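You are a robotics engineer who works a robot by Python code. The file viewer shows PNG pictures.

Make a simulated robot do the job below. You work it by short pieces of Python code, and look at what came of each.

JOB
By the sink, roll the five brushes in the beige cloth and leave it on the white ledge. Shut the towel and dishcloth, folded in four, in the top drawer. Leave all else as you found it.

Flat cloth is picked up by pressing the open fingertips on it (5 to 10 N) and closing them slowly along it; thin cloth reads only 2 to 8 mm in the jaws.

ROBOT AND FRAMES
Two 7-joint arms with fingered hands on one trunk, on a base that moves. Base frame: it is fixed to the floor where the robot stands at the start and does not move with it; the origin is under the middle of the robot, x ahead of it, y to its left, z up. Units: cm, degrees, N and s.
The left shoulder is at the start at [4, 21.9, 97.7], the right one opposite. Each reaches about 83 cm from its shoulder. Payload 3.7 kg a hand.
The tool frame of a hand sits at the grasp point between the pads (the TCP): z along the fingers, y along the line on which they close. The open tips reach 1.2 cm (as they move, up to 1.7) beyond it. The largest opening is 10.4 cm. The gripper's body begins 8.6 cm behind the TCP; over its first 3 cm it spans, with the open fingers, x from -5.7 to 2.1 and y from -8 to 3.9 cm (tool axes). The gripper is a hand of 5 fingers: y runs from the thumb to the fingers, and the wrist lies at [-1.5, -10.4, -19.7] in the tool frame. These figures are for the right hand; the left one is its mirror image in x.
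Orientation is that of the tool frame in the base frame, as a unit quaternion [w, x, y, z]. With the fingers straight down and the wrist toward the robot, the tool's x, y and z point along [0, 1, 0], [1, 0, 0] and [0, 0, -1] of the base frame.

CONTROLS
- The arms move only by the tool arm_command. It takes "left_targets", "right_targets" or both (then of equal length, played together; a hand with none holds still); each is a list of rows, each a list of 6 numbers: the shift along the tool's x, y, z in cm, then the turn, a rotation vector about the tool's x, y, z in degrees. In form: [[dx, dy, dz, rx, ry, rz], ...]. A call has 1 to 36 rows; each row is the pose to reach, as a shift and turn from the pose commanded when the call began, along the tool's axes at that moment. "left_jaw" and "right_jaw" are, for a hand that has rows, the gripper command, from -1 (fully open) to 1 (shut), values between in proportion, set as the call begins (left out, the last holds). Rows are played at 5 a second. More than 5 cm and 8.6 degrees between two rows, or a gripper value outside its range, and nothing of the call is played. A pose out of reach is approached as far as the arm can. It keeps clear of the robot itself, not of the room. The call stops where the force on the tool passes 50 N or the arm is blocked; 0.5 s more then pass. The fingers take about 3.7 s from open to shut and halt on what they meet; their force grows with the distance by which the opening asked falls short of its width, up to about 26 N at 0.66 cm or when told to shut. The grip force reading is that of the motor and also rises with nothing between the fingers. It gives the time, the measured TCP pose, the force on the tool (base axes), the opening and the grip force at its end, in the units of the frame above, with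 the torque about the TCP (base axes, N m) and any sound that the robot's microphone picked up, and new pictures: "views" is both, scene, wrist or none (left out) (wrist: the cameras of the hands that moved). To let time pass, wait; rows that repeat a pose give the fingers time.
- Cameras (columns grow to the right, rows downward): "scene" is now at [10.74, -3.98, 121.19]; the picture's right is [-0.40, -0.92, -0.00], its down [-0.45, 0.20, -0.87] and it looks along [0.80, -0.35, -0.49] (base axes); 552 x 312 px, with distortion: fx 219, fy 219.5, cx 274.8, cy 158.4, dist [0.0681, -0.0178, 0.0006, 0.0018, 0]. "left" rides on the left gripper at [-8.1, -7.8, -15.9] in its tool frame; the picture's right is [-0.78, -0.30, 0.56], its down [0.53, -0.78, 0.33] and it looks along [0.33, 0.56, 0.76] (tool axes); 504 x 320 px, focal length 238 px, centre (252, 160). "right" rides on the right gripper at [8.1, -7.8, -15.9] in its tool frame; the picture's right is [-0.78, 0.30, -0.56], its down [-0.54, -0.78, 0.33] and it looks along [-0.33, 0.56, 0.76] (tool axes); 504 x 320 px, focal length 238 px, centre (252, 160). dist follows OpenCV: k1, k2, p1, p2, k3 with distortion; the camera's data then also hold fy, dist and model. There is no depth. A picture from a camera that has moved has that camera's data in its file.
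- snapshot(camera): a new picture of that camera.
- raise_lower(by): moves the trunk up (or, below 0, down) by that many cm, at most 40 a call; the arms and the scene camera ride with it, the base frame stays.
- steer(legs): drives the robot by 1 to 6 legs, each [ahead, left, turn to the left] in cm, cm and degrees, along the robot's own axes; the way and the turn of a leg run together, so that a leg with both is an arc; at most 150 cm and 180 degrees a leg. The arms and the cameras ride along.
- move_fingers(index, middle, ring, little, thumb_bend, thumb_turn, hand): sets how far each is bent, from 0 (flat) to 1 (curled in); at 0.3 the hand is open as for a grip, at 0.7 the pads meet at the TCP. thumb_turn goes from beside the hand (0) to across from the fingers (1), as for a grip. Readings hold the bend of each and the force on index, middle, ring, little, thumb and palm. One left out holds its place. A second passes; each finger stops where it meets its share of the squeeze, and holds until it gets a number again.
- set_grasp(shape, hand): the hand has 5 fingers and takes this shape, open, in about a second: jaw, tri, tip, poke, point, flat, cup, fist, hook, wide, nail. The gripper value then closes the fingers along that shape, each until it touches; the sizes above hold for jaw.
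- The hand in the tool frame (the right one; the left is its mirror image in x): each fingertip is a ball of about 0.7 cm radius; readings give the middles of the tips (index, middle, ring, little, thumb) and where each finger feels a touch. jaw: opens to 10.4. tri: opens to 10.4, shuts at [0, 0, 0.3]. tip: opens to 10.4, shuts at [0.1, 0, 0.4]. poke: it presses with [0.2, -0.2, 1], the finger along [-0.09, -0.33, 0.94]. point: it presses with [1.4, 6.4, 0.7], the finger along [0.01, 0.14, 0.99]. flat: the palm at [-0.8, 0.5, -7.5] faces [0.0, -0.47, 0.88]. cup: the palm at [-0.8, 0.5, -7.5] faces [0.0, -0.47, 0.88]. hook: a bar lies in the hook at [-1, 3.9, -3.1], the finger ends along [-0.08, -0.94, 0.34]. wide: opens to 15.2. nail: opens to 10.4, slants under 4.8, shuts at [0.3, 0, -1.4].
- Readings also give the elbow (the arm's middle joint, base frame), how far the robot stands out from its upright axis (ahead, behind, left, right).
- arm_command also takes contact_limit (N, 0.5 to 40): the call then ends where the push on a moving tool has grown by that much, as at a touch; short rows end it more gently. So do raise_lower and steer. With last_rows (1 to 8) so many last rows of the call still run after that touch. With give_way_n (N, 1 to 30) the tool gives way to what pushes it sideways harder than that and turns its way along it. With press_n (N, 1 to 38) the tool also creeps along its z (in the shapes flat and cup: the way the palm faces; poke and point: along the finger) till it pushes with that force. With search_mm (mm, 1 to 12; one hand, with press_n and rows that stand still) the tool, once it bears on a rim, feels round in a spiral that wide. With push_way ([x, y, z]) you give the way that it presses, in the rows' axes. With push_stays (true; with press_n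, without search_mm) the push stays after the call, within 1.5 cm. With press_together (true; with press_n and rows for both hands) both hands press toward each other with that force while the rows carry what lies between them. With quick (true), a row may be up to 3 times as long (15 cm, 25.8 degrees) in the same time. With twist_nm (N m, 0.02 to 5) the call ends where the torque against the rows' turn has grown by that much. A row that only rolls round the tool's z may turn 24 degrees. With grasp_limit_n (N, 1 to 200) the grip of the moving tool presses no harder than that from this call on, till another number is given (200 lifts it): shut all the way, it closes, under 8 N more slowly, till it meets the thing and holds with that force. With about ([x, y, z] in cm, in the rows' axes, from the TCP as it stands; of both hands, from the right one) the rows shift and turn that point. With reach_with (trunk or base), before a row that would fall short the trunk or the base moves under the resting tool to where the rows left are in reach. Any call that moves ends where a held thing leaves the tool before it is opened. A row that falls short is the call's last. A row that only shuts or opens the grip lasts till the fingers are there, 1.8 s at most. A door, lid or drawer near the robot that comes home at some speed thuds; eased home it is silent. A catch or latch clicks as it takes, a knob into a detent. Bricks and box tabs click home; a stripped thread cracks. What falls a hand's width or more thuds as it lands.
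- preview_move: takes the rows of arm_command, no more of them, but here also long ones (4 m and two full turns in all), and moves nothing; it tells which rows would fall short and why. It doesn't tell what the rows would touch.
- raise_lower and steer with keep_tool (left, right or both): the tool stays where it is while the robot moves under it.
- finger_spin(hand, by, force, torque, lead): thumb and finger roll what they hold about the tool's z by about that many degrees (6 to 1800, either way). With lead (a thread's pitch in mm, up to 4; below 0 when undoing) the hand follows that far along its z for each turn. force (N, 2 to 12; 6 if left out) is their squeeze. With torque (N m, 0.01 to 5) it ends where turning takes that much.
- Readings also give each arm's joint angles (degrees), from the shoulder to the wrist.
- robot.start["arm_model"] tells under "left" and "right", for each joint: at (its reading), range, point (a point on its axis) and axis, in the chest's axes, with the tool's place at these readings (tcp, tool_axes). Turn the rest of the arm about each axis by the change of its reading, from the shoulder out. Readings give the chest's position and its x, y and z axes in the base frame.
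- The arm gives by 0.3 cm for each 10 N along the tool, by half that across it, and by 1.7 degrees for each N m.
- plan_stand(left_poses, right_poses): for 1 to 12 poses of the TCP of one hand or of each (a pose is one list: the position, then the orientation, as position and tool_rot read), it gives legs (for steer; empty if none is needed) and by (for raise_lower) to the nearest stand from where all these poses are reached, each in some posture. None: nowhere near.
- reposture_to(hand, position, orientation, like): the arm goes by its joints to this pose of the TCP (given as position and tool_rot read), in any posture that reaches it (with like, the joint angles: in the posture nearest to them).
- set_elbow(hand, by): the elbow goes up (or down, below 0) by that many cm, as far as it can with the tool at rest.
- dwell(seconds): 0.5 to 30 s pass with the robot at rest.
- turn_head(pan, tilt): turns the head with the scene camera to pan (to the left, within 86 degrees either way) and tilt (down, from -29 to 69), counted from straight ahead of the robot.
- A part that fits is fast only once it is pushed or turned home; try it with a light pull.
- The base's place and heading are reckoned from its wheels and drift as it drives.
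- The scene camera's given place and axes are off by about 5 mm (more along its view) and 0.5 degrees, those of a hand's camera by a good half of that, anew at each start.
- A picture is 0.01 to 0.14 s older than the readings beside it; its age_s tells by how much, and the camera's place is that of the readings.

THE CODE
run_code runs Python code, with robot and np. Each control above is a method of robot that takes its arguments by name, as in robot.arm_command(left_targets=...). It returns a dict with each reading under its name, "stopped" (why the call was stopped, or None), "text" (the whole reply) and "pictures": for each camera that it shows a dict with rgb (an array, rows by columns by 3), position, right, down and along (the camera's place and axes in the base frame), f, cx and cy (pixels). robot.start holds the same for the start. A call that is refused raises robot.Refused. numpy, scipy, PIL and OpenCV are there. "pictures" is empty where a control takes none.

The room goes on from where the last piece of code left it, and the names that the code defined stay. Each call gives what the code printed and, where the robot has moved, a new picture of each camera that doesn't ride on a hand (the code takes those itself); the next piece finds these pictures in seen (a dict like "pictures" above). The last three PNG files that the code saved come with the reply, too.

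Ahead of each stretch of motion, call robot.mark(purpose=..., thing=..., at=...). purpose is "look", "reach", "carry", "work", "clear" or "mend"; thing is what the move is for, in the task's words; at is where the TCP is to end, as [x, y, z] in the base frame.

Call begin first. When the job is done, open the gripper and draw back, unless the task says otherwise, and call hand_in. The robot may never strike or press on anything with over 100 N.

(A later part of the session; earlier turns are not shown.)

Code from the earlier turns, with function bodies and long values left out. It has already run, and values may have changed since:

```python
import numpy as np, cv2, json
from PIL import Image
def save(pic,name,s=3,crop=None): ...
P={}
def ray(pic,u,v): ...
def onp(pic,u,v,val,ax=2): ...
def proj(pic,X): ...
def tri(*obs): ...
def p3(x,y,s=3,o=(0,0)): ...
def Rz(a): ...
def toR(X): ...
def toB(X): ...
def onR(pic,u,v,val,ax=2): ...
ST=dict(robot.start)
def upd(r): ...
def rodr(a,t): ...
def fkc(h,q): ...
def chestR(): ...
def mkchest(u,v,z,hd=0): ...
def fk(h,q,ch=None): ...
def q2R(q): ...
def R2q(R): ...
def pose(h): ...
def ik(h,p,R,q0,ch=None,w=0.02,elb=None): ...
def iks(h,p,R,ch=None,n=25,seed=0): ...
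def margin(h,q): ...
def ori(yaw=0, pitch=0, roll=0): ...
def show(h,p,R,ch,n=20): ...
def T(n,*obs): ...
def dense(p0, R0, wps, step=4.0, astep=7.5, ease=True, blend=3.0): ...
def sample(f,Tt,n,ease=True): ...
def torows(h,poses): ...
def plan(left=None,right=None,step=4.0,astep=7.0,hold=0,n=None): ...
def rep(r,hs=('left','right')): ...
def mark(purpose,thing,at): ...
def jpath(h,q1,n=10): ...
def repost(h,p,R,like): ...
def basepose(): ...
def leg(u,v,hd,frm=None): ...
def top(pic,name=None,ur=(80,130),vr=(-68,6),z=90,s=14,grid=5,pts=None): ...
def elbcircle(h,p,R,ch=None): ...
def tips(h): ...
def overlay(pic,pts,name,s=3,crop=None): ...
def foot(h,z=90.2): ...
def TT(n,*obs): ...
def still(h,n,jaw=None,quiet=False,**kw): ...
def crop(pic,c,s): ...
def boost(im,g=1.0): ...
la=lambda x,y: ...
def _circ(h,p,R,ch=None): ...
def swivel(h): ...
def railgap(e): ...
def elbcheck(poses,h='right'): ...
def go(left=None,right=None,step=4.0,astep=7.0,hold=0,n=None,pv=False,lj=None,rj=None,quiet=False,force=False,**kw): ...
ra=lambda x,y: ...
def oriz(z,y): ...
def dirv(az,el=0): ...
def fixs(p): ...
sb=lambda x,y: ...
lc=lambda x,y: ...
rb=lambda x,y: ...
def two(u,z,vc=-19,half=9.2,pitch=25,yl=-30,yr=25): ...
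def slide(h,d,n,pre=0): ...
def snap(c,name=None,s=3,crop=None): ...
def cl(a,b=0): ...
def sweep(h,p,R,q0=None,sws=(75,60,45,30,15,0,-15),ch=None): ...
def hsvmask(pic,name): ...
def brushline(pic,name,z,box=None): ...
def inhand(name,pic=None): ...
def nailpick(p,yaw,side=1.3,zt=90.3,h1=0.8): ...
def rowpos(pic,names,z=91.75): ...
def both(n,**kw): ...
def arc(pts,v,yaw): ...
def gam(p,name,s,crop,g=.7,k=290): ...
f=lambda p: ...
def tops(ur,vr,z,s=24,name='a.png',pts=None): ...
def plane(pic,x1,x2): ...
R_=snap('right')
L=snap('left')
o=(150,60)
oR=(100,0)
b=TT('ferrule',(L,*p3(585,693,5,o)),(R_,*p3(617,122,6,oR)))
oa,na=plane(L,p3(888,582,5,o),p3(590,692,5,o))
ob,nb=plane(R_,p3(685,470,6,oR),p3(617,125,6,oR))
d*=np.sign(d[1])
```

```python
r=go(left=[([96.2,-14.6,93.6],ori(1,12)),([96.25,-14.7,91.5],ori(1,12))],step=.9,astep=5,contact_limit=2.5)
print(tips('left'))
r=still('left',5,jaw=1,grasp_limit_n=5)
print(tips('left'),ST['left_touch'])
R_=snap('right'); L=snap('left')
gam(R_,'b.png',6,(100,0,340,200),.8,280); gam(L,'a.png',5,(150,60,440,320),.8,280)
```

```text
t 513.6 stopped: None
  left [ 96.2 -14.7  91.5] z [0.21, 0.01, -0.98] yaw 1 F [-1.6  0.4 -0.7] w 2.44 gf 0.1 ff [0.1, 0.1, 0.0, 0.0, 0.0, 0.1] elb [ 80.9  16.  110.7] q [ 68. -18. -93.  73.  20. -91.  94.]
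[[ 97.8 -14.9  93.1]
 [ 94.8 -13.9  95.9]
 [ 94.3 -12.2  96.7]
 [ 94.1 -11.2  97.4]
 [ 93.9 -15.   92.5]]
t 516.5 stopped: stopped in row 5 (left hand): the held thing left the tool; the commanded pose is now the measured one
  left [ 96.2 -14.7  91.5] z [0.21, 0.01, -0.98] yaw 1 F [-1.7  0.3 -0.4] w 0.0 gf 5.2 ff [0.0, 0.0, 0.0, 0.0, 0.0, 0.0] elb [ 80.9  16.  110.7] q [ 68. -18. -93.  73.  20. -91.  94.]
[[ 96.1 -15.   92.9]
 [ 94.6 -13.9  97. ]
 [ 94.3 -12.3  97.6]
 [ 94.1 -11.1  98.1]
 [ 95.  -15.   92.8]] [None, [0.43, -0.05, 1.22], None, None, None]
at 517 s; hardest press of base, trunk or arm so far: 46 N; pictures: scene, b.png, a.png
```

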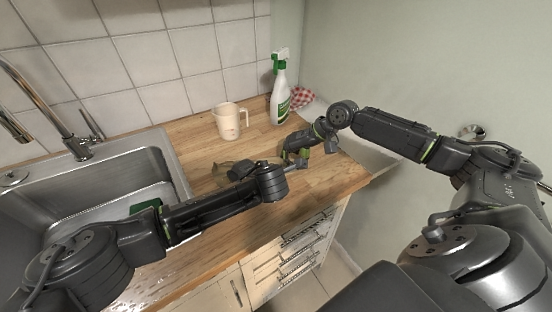

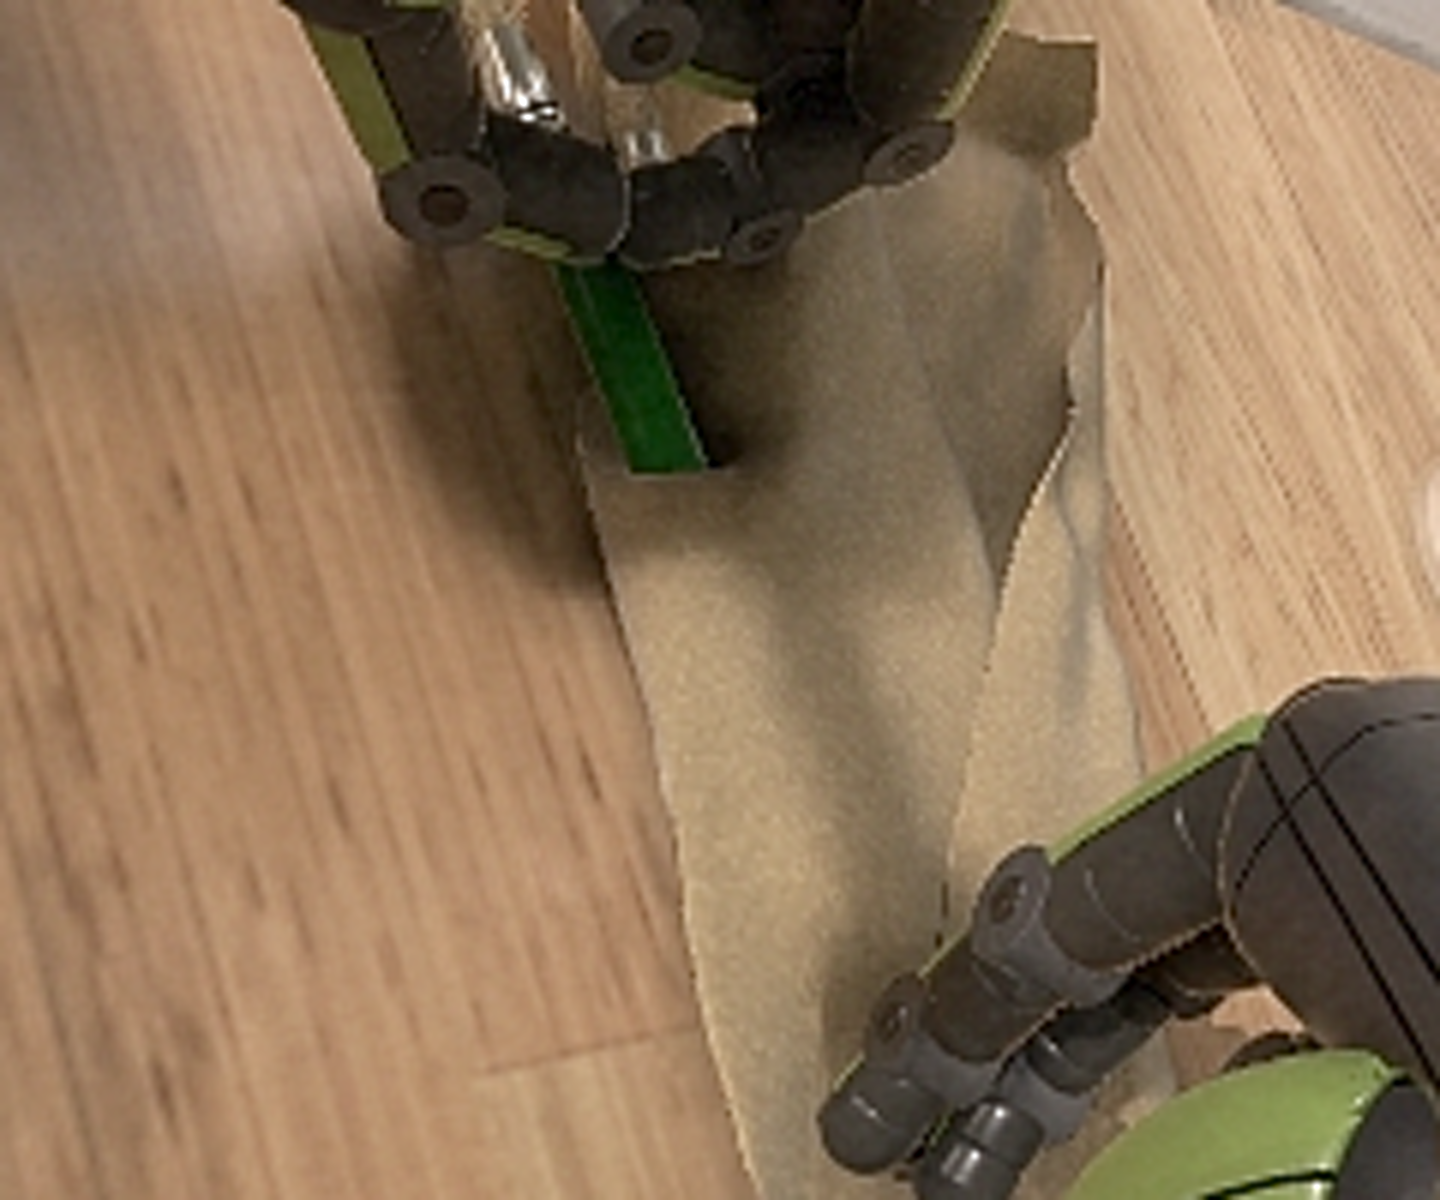

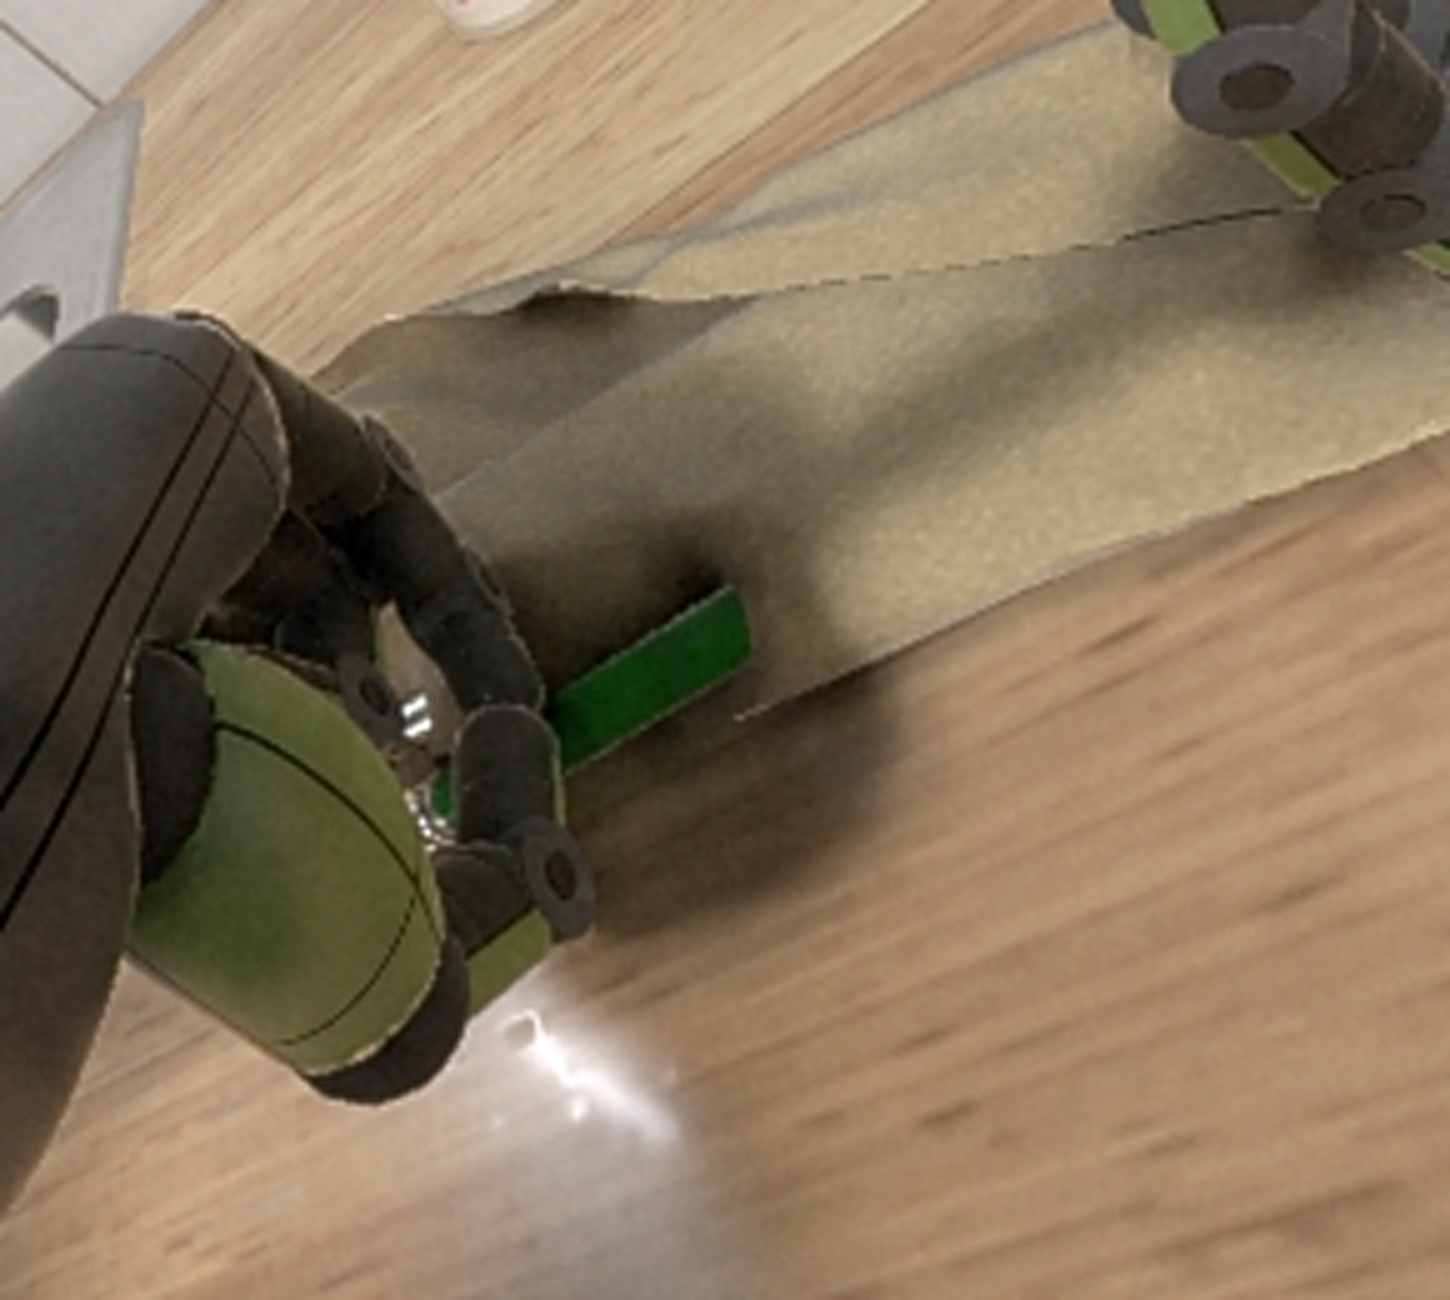

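```python
L=snap('left','a.png',2); R_=snap('right','b.png',2); S=snap('scene','c.png',2)
print(pose('left'),pose('right'),basepose())
```

```text
(array([ 96.2, -14.7,  91.5]), array([[-0. ,  1. ,  0.2],
       [ 1. ,  0. ,  0. ],
       [ 0. ,  0.2, -1. ]])) (array([ 95.1, -30.1,  92.2]), array([[-0.7,  0.7,  0. ],
       [ 0.7,  0.7,  0. ],
       [-0. ,  0. , -1. ]])) (np.float64(49.09025401097171), np.float64(5.78195997376978), np.float64(-0.10000000000000142))
at 517 s; hardest press of base, trunk or arm so far: 46 N; pictures: a.png, b.png, c.png
```

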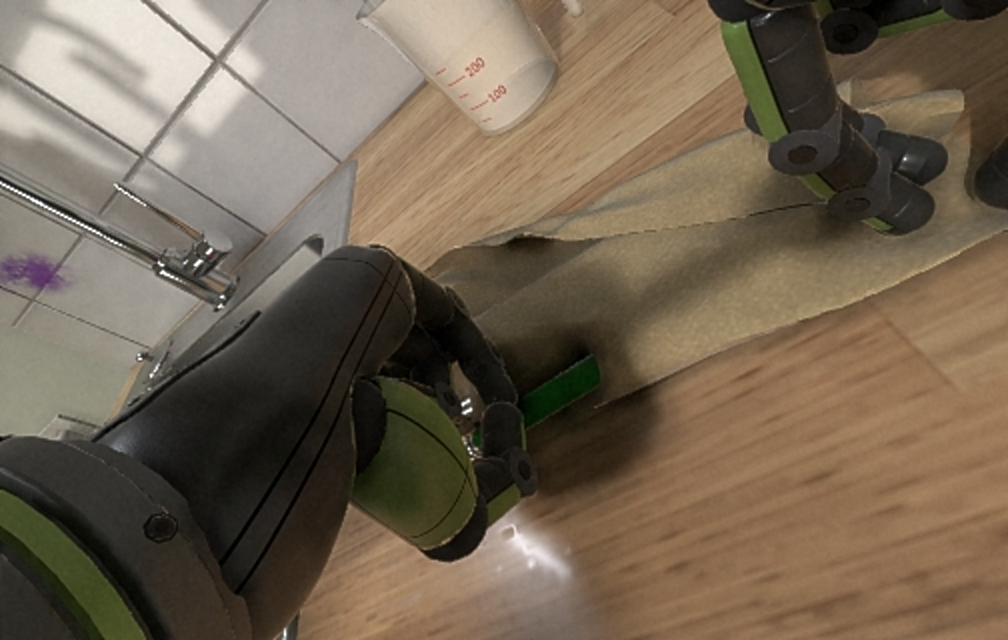

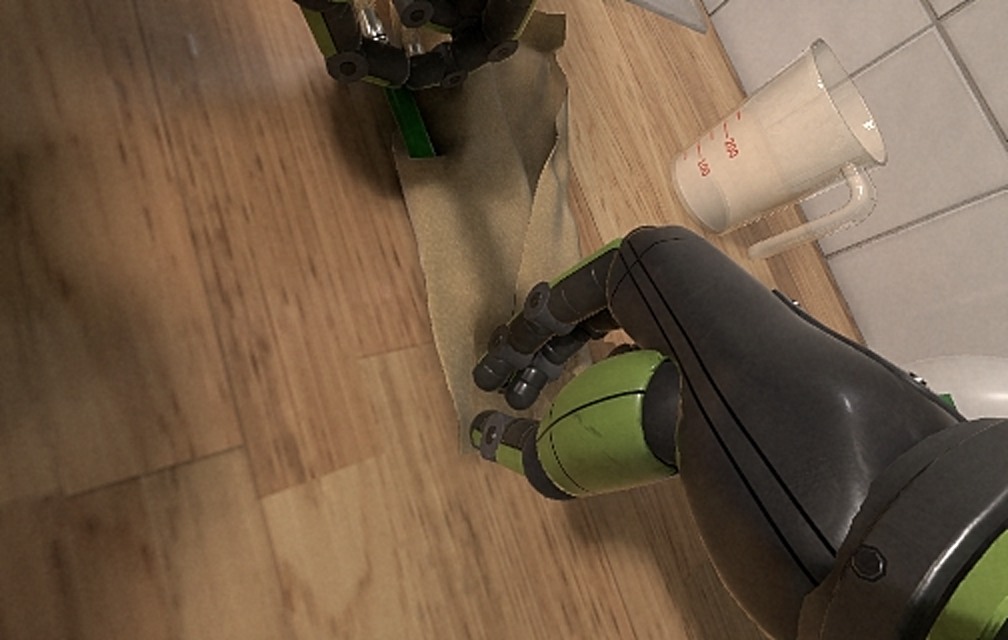

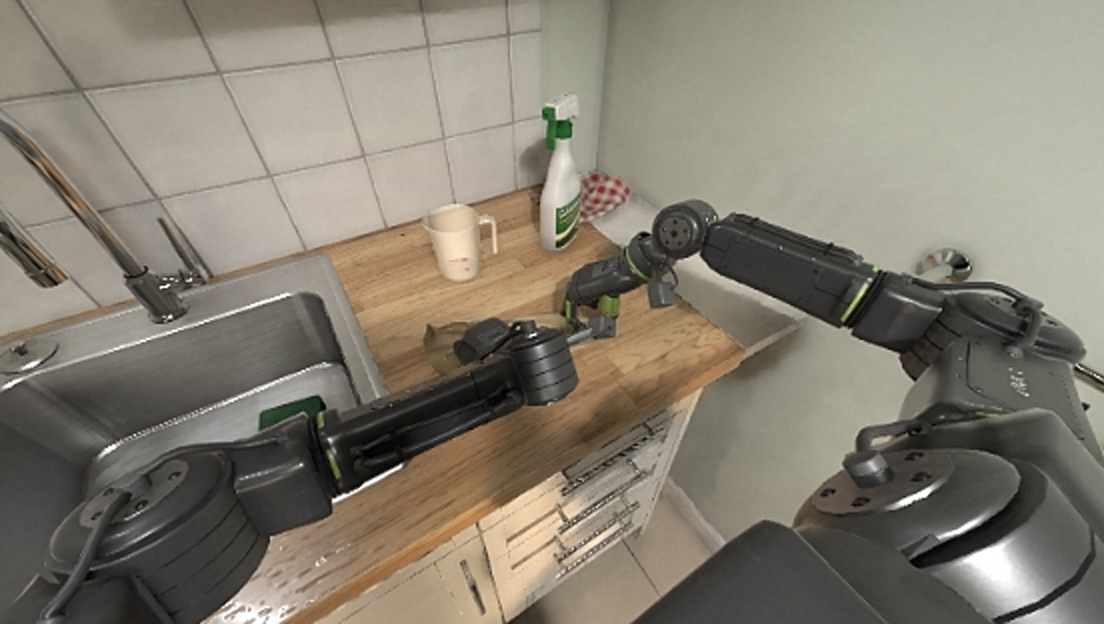

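```python
gam(L,'a.png',6,(200,140,350,270))
gam(R_,'b.png',6,(140,0,300,110))
print(tips('left')); print(tips('right'))
print(ST.keys())
print(ST.get('text','')[:3000])
```

```text
[[ 96.1 -15.   92.9]
 [ 94.6 -13.9  97. ]
 [ 94.3 -12.3  97.6]
 [ 94.1 -11.1  98.1]
 [ 95.  -15.   92.8]]
[[ 95.1 -28.8  91.8]
 [ 96.4 -30.1  91.8]
 [ 96.2 -32.4  97.7]
 [ 97.  -33.2  98.4]
 [ 94.3 -30.9  91.9]]
dict_keys(['stopped', 'text', 'time_s', 'left_position', 'left_tool_rot', 'left_ft_force', 'left_wrist_torque', 'left_grip_width', 'left_gripper_force', 'left_shape', 'left_bend', 'left_finger forces', 'left_fingertips', 'left_joint angles', 'left_elbow', 'right_position', 'right_tool_rot', 'right_ft_force', 'right_wrist_torque', 'right_grip_width', 'right_gripper_force', 'right_shape', 'right_bend', 'right_finger forces', 'right_fingertips', 'right_joint angles', 'right_elbow', 'trunk travel left (down, up)', 'robot x, y, heading', 'stands out', 'chest position', 'chest axes', 'head pan, tilt', 'pictures', 'arm_model', "right joints allow a turn about the tool's z of", 'left_mean force', 'right_mean force', 'right_touch', 'stopped in row 5 (right hand)', "left joints allow a turn about the tool's z of", 'the right forearm leant on something, up to 48 N', 'hardest press of base, trunk or arm so far', 'stops so far', 'stopped in row 10 (right hand)', 'right hand out of reach, approached as far as the arm can', 'the right forearm leant on something, up to 15 N', 'stopped in row 7 (left hand)', 'stopped in row 3 (left hand)', 'stopped in row 6 (right hand)', 'stopped in row 4 (right hand)', 'stopped in row 9 (right hand)', 'stopped in row 7 (right hand)', 'stopped in row 8 (right hand)', 'left_touch', 'right_still pressing with', 'stopped in row 5 (left hand)'])
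time_s: 516.5
left_position: [92.86, -29.07, 91.48]
left_tool_rot: [0.077, 0.747, 0.656, 0.071]
left_ft_force: [-1.6, 0.5, -0.4]
left_mean force: [-1.46, 0.53, -0.65]
left_wrist_torque: [-0.07, -0.26, 0.0]
left_grip_width: 0.0
left_gripper_force: 5.2
left_shape: nail
left_bend: [0.77, 1.0, 1.0, 1.0, 1.0, 1.0]
left_finger forces: [0.0, 0.0, 0.0, 0.0, 0.0, 0.0]
left_fingertips: [[-0.32, 0.19, -1.46], [0.82, -0.36, -5.73], [2.48, -0.54, -6.4], [3.69, -0.57, -6.89], [-0.32, -0.89, -1.58]]
left_joint angles: [68.5, -17.9, -93.3, 73.4, 20.4, -91.2, 94.1]
left_elbow: [82.41, 3.61, 110.71]
right_position: [89.4, -44.17, 92.22]
right_tool_rot: [0.001, 0.453, 0.892, 0.001]
right_ft_force: [0.3, 0.4, 1.7]
right_mean force: [0.04, 0.36, 3.99]
right_wrist_torque: [0.01, 0.05, 0.01]
right_grip_width: 0.54
right_gripper_force: 0.1
right_shape: tri
right_bend: [0.67, 0.68, 0.95, 0.97, 0.68, 1.0]
right_finger forces: [0.2, 0.2, 0.0, 0.0, 0.1, 0.0]
right_fingertips: [[0.86, 0.99, 0.38], [-0.96, 0.97, 0.42], [-2.39, -0.76, -5.43], [-3.58, -0.8, -6.22], [-0.03, -1.1, 0.3]]
right_joint angles: [25.9, 70.8, -29.2, 99.7, 90.8, -58.0, -31.5]
right_elbow: [52.4, -54.39, 112.2]
left joints allow a turn about the tool's z of: [130.0, -10.0]
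trunk travel left (down, up): [-45.4, 1.7]
robot x, y, heading: [49.4, -1.71, -8.8]
stands out: [52.0, 30.0, 28.0, 59.0]
chest position: [49.99, -2.21, 121.68]
chest axes: [[0.9885, -0.1511, -0.0019], [0.1511, 0.9885, 0.0027], [0.0015, -0.003, 1.0]]
head pan, tilt: [-32.0, 45.0]
hardest press of base, trunk or arm so far: 46 N
stops so far: 2, the hardest at 85 N
stopped in row 5 (left hand): the held thing left the tool; the commanded pose is now the measured one
at 517 s; hardest press of base, trunk or arm so far: 46 N; pictures: a.png, b.png
```

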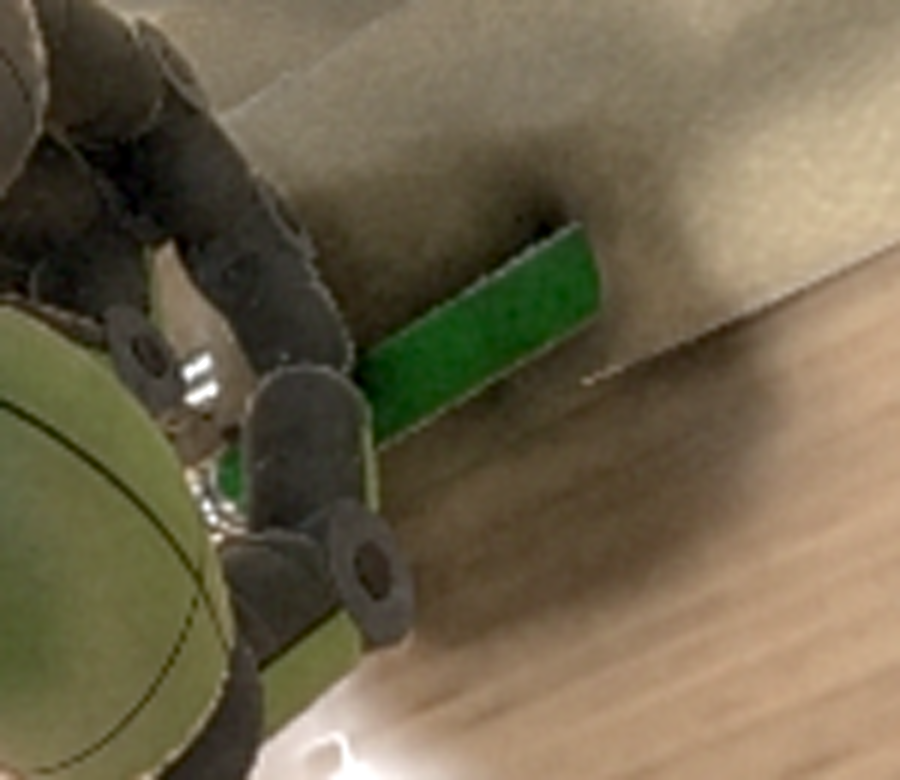

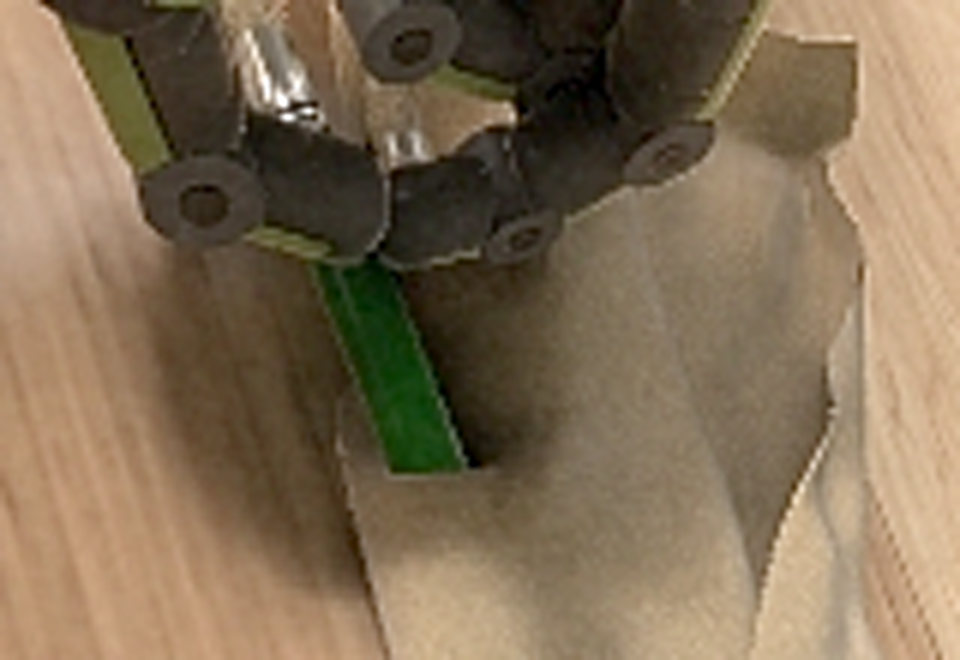

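```python
oL=(200,140);oR=(140,0)
TT('hole',(L,*p3(590,265,6,oL)),(R_,*p3(428,469,6,oR)))
nL=plane(L,p3(590,265,6,oL),p3(365,400,6,oL)); nR=plane(R_,p3(428,469,6,oR),p3(355,270,6,oR))
print(nL,nR)
```

```text
hole [ 95.5 -18.9  92.2] [0.17, 0.17]
(array([ 85.3, -23.1, 105.4]), array([0.8, 0. , 0.6])) (array([ 83.6, -30.3, 108.1]), array([0.8, 0. , 0.6]))
at 517 s; hardest press of base, trunk or arm so far: 46 N; pictures: none, as the robot has not moved
```

```python
for z in (91.6,92.0):
    print(z,'R hole',onR(R_,*p3(428,469,6,oR),z),'R mid',onR(R_,*p3(355,270,6,oR),z),'R ferr',onR(R_,*p3(295,115,6,oR),z),'R ferr front',onR(R_,*p3(258,35,6,oR),z),'2nd',onR(R_,*p3(405,150,6,oR),z))
    print(z,'L hole',onR(L,*p3(590,265,6,oL),z),'L mid',onR(L,*p3(365,400,6,oL),z),'L junction',onR(L,*p3(215,495,6,oL),z),'2nd',onR(L,*p3(200,380,6,oL),z))
TT('junction',(L,*p3(218,497,6,oL)),(R_,*p3(300,128,6,oR)))
TT('2nd',(L,*p3(200,380,6,oL)),(R_,*p3(405,150,6,oR)))
tops((88,108),(-34,-4),91.6,s=26,name='a.png')
```

```text
91.6 R hole [ 96.1 -18.3  91.6] R mid [ 96.1 -14.7  91.6] R ferr [ 96.  -11.7  91.6] R ferr front [ 95.8 -10.2  91.6] 2nd [ 98.  -11.9  91.6]
91.6 L hole [ 95.7 -18.7  91.6] L mid [ 95.6 -15.2  91.6] L junction [ 95.5 -12.6  91.6] 2nd [ 97.4 -12.5  91.6]
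92.0 R hole [ 95.8 -18.6  92. ] R mid [ 95.8 -15.   92. ] R ferr [ 95.7 -12.2  92. ] R ferr front [ 95.5 -10.7  92. ] 2nd [ 97.6 -12.4  92. ]
92.0 L hole [ 95.4 -18.8  92. ] L mid [ 95.3 -15.4  92. ] L junction [ 95.2 -12.9  92. ] 2nd [ 97.  -12.8  92. ]
junction [ 94.7 -13.5  92.9] [0.23, 0.23]
2nd [ 96.8 -13.1  92.5] [0.23, 0.23]
at 517 s; hardest press of base, trunk or arm so far: 46 N; pictures: a.png
```

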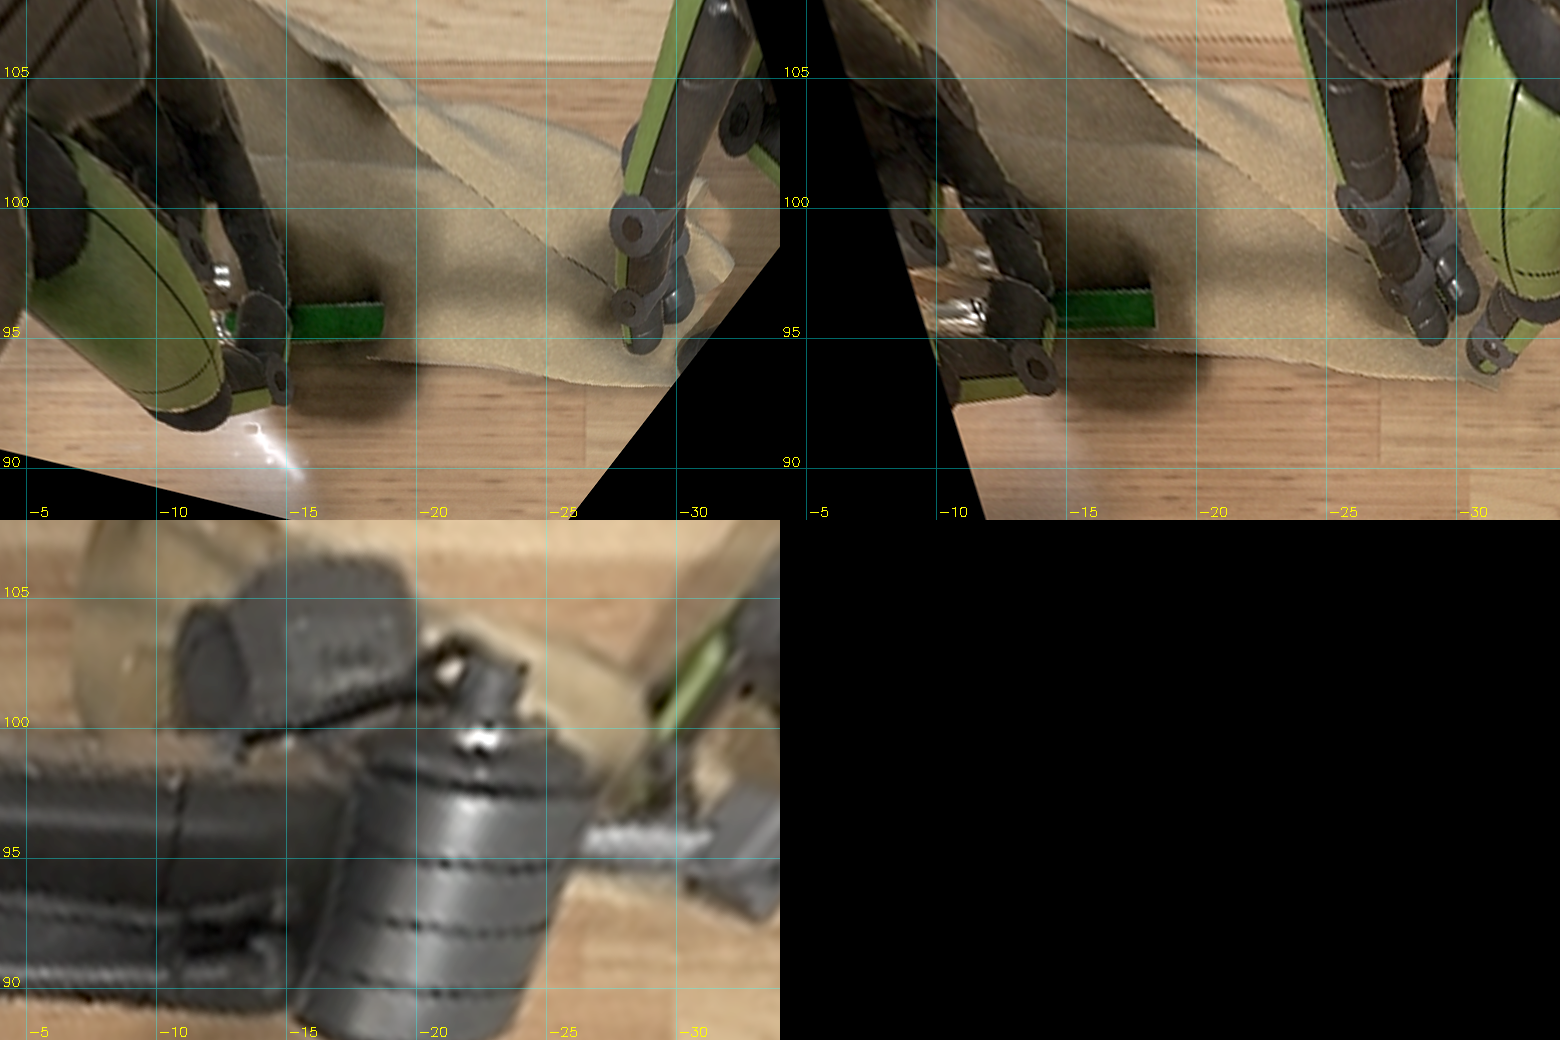

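```python
for yaw,pit in ((0,0),(15,0),(25,0),(-15,0),(0,6),(15,5)):
    print(yaw,pit,end=' ')
    go(left=[((95.5,-11,94.0),ori(yaw,pit)),((94,-11,90.2),ori(yaw,pit))],pv=True)
for j in robot.start['arm_model']['left']['joints'] if 'joints' in robot.start['arm_model']['left'] else []:
    print(j['range'],end=' ')
print(robot.start['arm_model']['left'].keys())
```

```text
0 0 4 rows: every row is in reach
15 0 5 rows: every row is in reach
25 0 6 rows: every row is in reach
-15 0 5 rows: every row is in reach
0 6 4 rows: every row is in reach
15 5 5 rows: every row is in reach
dict_keys(['at', 'range', 'point', 'axis', 'slides', 'tcp', 'tool_axes'])
at 517 s; hardest press of base, trunk or arm so far: 46 N; pictures: scene
```

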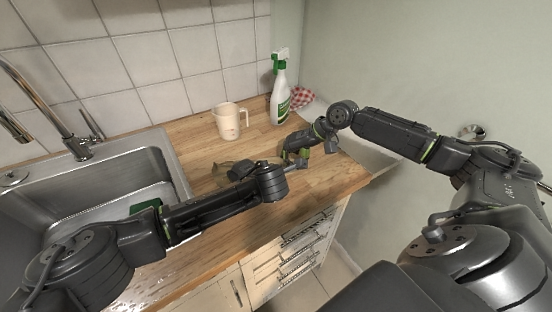

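```python
mark('mend','green brush',(95.5,-10.5,93.5))
go(left=[((96.0,-14.2,93.0),ori(0,8)),((95.5,-10.5,93.6),ori(0,0))],lj=0.42,hold=2,step=2.5)
L=snap('left'); R_=snap('right'); 
print(tips('left'))
gam(L,'a.png',5,(170,120,370,300)); gam(R_,'b.png',5,(110,0,330,140))
tops((88,108),(-26,-2),91.7,s=30,name='c.png')
```

```text
t 518.2 stopped: None
  left [ 95.5 -10.5  93.6] z [0.0, 0.0, -1.0] yaw 0 F [-1.2  0.2 -0.6] w 2.96 gf 0.0 ff [0.0, 0.0, 0.0, 0.1, 0.0, 0.0] elb [ 82.9  20.6 112.1] q [ 72.  -9. -86.  82.  34. -93.  88.]
[[ 97.7 -10.6  94.9]
 [ 95.1  -9.5  98.3]
 [ 94.8  -8.   99.1]
 [ 94.7  -6.7  99.8]
 [ 93.3 -10.7  95. ]]
at 518 s; hardest press of base, trunk or arm so far: 46 N; pictures: scene, a.png, b.png, c.png
```

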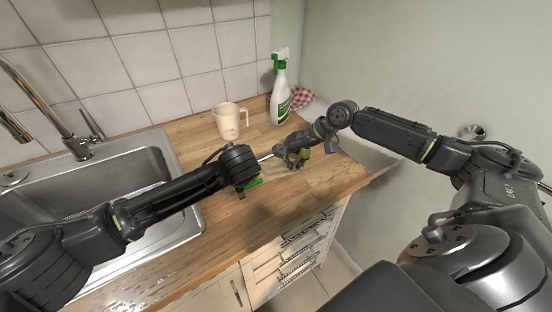

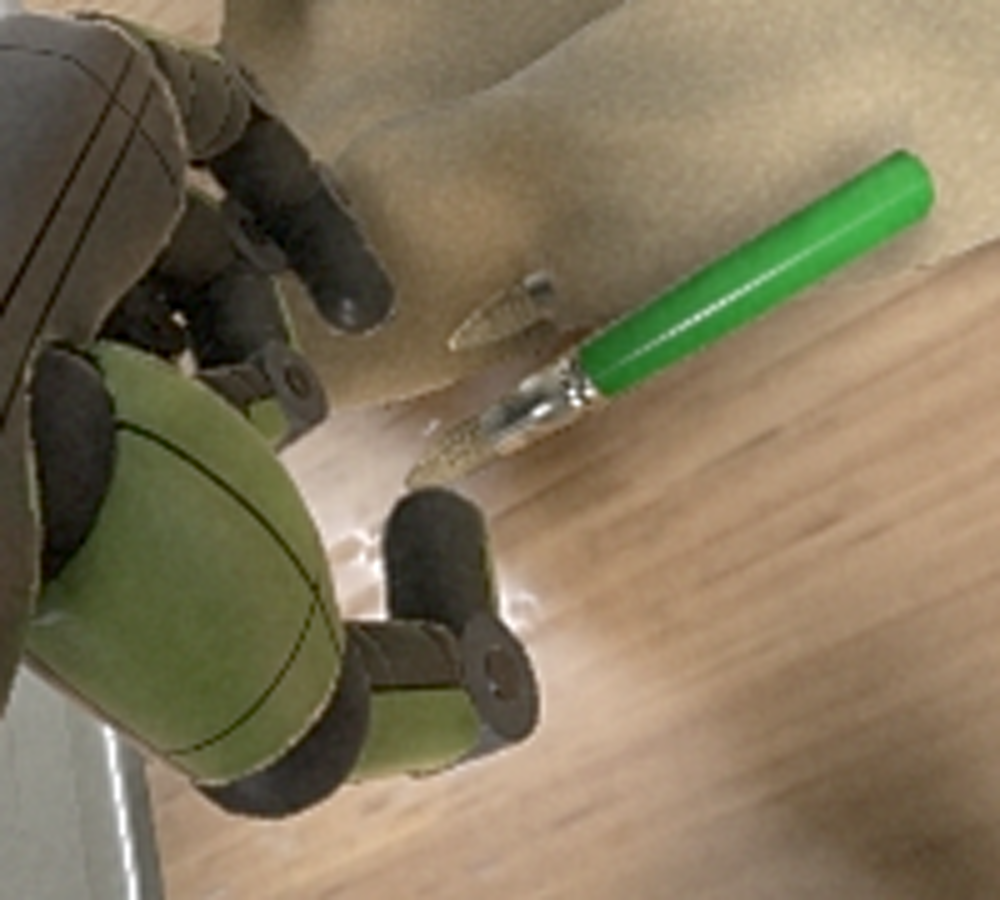

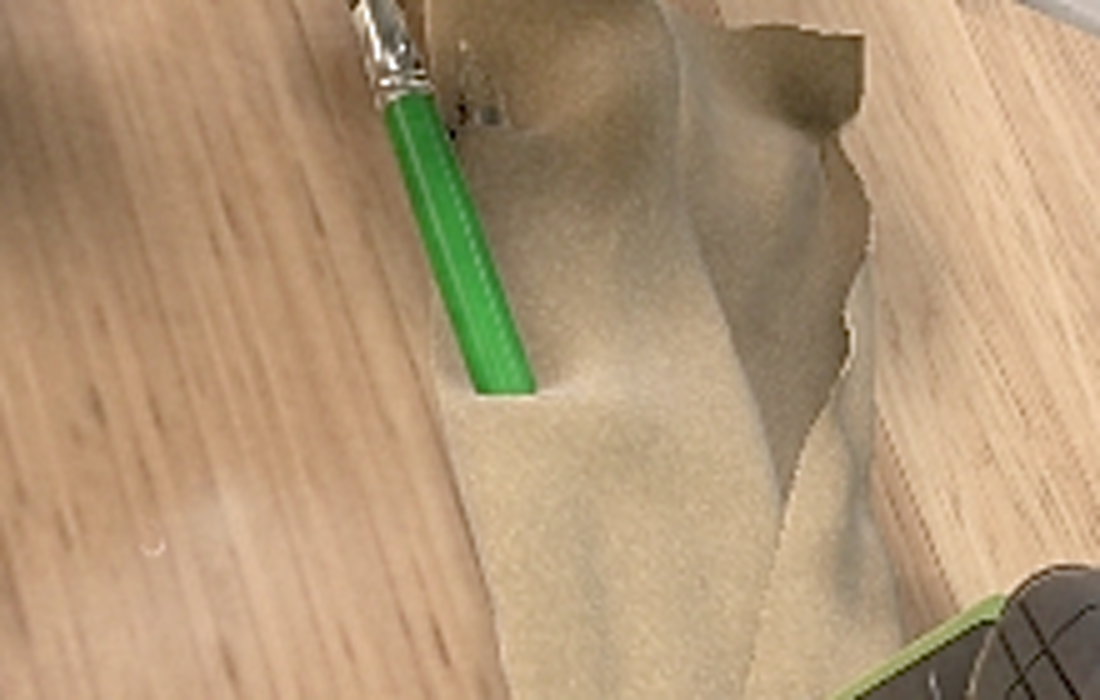

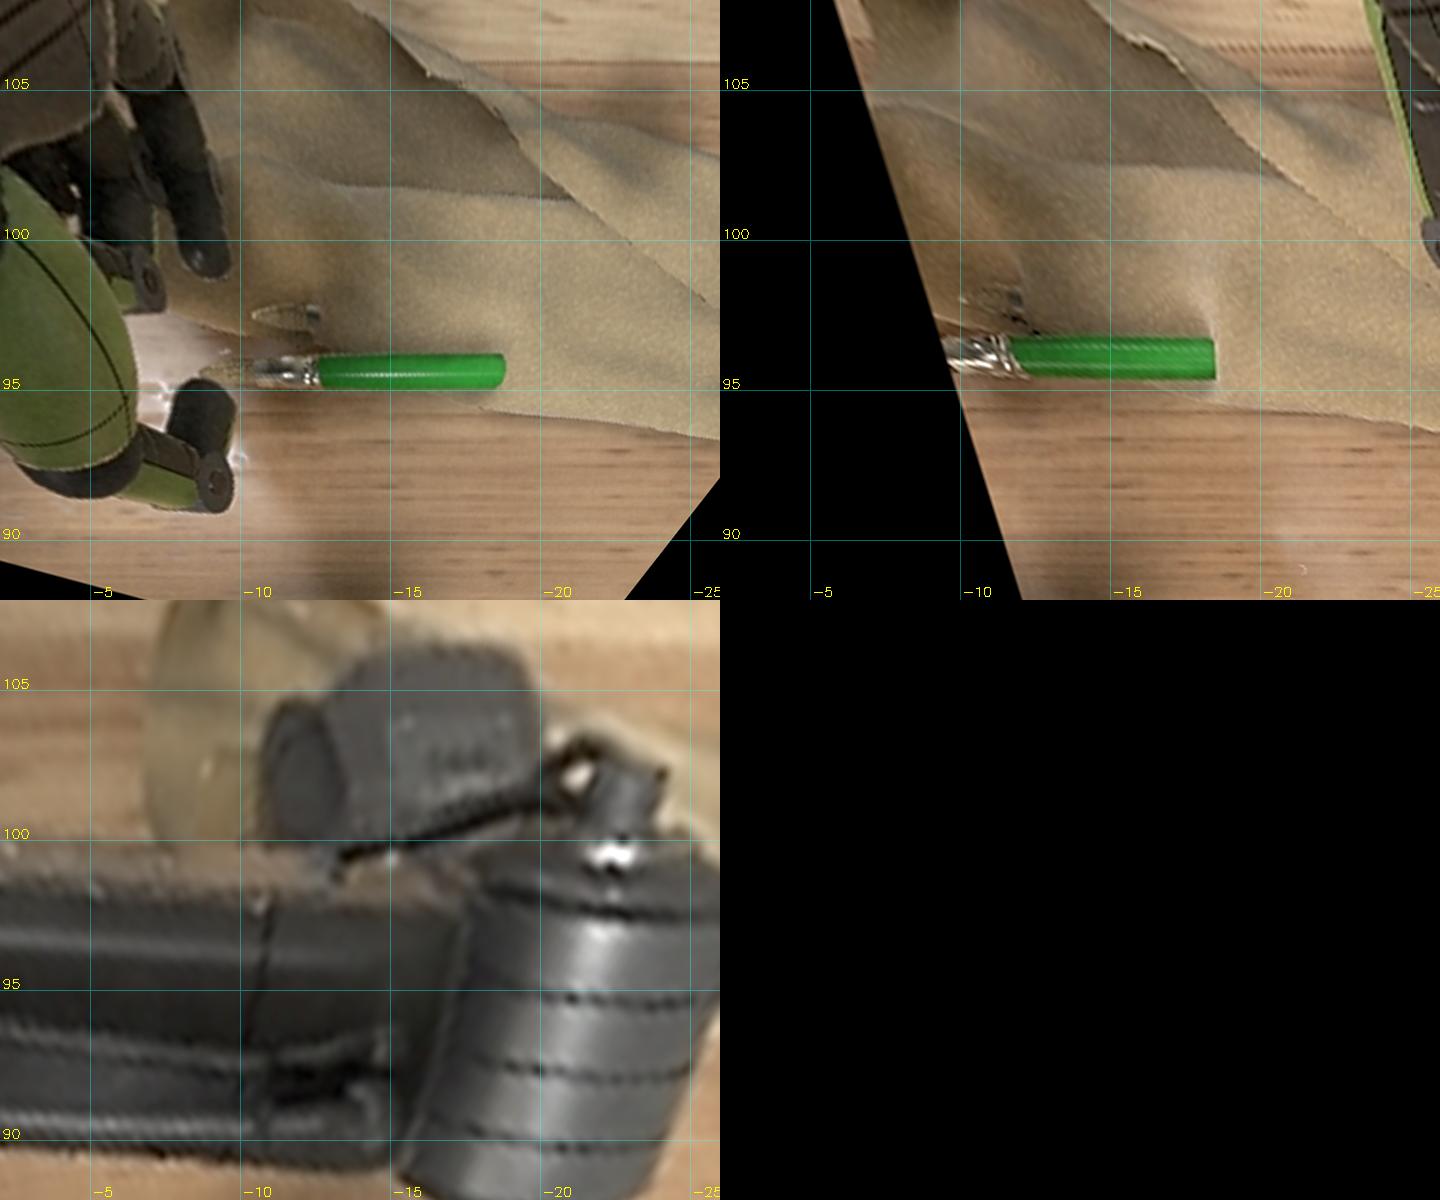

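```python
oL=(170,120);oR=(110,0)
TT('junction',(L,*p3(590,373,5,oL)),(R_,*p3(408,97,5,oR)))
TT('hole',(L,*p3(922,172,5,oL)),(R_,*p3(506,393,5,oR)))
TT('2nd ferr',(L,*p3(540,287,5,oL)),(R_,*p3(487,115,5,oR)))
TT('2nd tip',(L,*p3(450,347,5,oL)),(R_,*p3(464,45,5,oR)))
for z in (91.6,92,92.4): print(z,onR(L,*p3(590,373,5,oL),z),onR(L,*p3(408,483,5,oL),z),onR(L,*p3(922,172,5,oL),z))
```

```text
junction [ 95.3 -13.   92.8] [0.11, 0.11]
hole [ 95.5 -18.8  92.2] [0.08, 0.08]
2nd ferr [ 97.1 -12.8  92.5] [0.08, 0.08]
2nd tip [ 97.4 -10.7  92.2] [0.19, 0.19]
91.6 [ 95.7 -12.6  91.6] [95.6 -8.6 91.6] [ 95.7 -18.8  91.6]
92 [ 95.5 -12.8  92. ] [95.4 -8.8 92. ] [ 95.6 -18.8  92. ]
92.4 [ 95.3 -12.9  92.4] [95.3 -9.1 92.4] [ 95.4 -18.8  92.4]
at 518 s; hardest press of base, trunk or arm so far: 46 N; pictures: none, as the robot has not moved
```

```python
mark('mend','green brush',(94.2,-10.5,94.3))
go(left=[((94.4,-10.5,96.2),ori(0,0))],quiet=True)
upd(robot.set_grasp(shape='tri',hand='left'))
go(left=[((94.3,-10.5,96.2),ori(0,0)),((94.25,-10.45,94.9),ori(0,0))],lj=0.42,n=12,hold=1)
print(tips('left'))
L=snap('left'); R_=snap('right'); 
gam(L,'a.png',5,(170,120,370,300)); gam(R_,'b.png',5,(110,0,330,140))
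```

```text
t 522.7 stopped: None
  left [ 94.3 -10.4  94.9] z [0.0, 0.0, -1.0] yaw 0 F [-0.9  0.5 -0.4] w 2.92 gf 0.0 ff [0.0, 0.0, 0.1, 0.0, 0.0, 0.1] elb [ 83.5  20.7 113.8] q [ 75.  -9. -88.  85.  38. -94.  91.]
[[ 96.5 -11.4  94.6]
 [ 96.5  -9.5  94.6]
 [ 93.5  -7.9 100.6]
 [ 93.5  -6.7 101.1]
 [ 92.  -10.4  94.7]]
at 523 s; hardest press of base, trunk or arm so far: 46 N; pictures: scene, a.png, b.png
```

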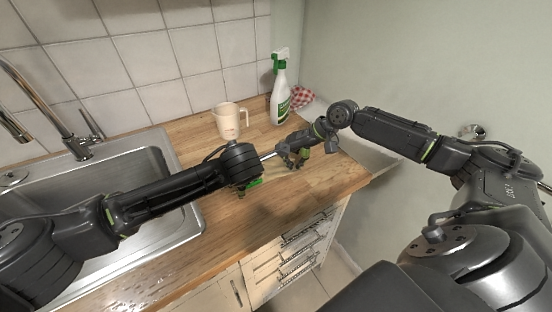

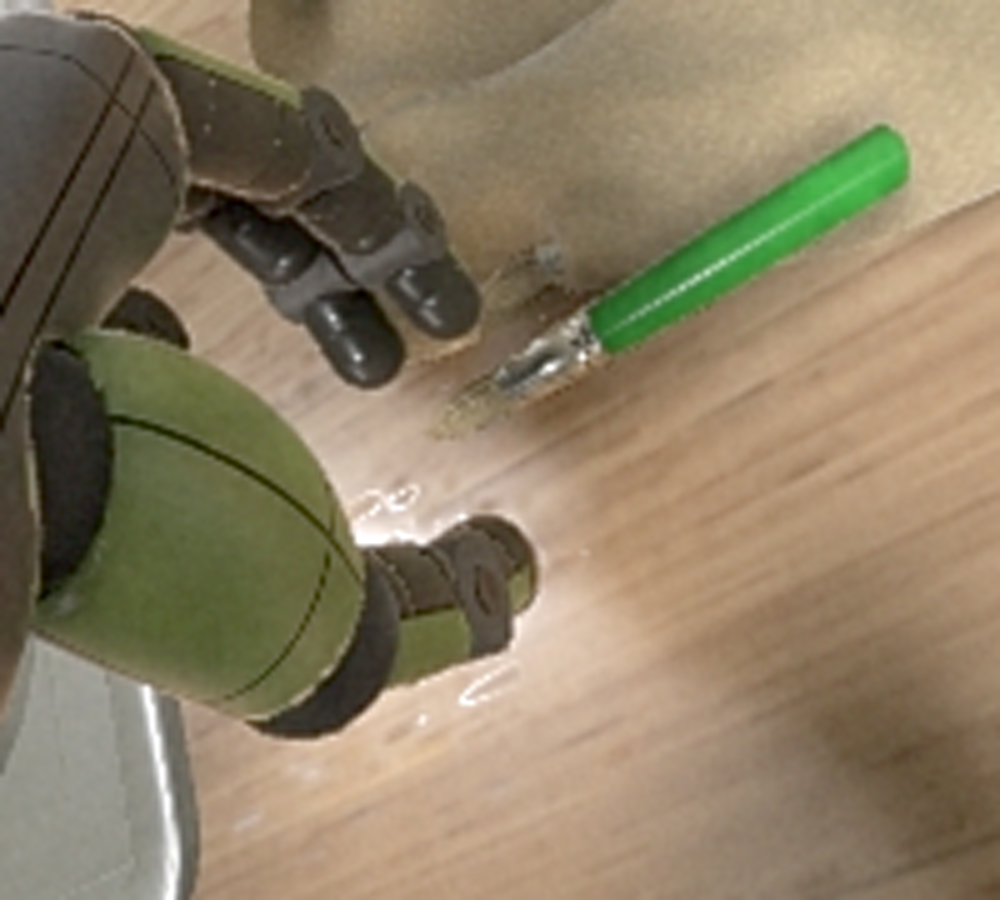

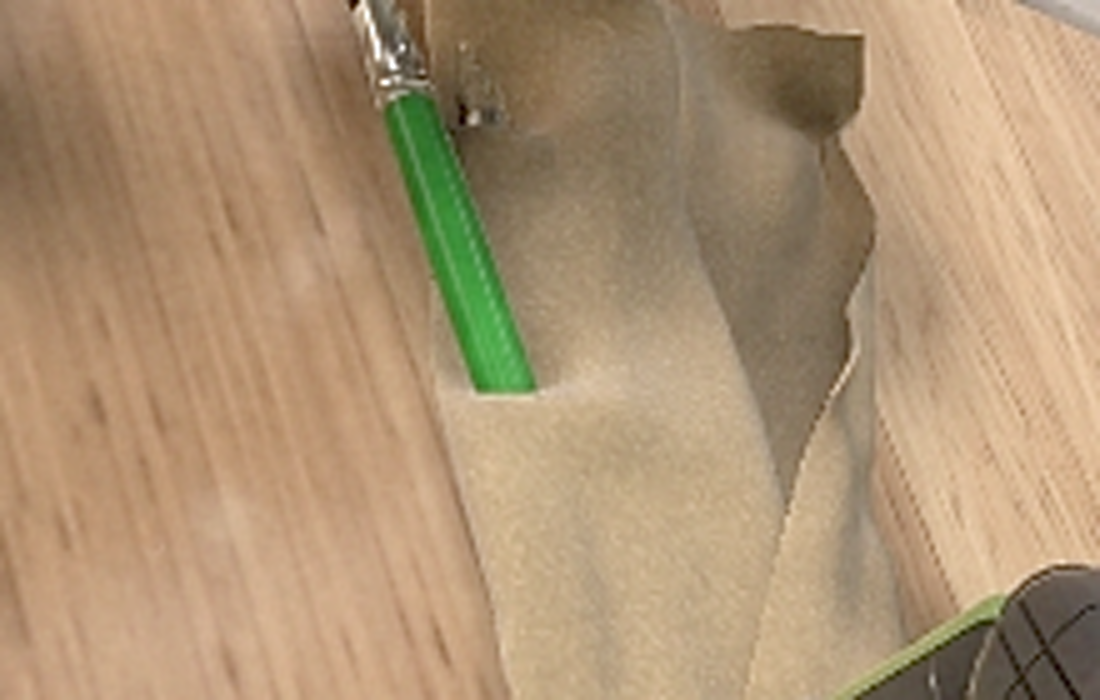

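```python
L=snap('left'); R_=snap('right')
print(ST['time_s'],pose('left')[0],pose('right')[0],ST['left_shape'],ST['left_grip_width'])
print(tips('left'))
gam(L,'a.png',5,(170,120,370,300))
```

```text
522.7 [ 94.3 -10.4  94.9] [ 95.1 -30.2  92.2] tri 2.92
[[ 96.5 -11.4  94.6]
 [ 96.5  -9.5  94.6]
 [ 93.5  -7.9 100.6]
 [ 93.5  -6.7 101.1]
 [ 92.  -10.4  94.7]]
at 523 s; hardest press of base, trunk or arm so far: 46 N; pictures: a.png
```

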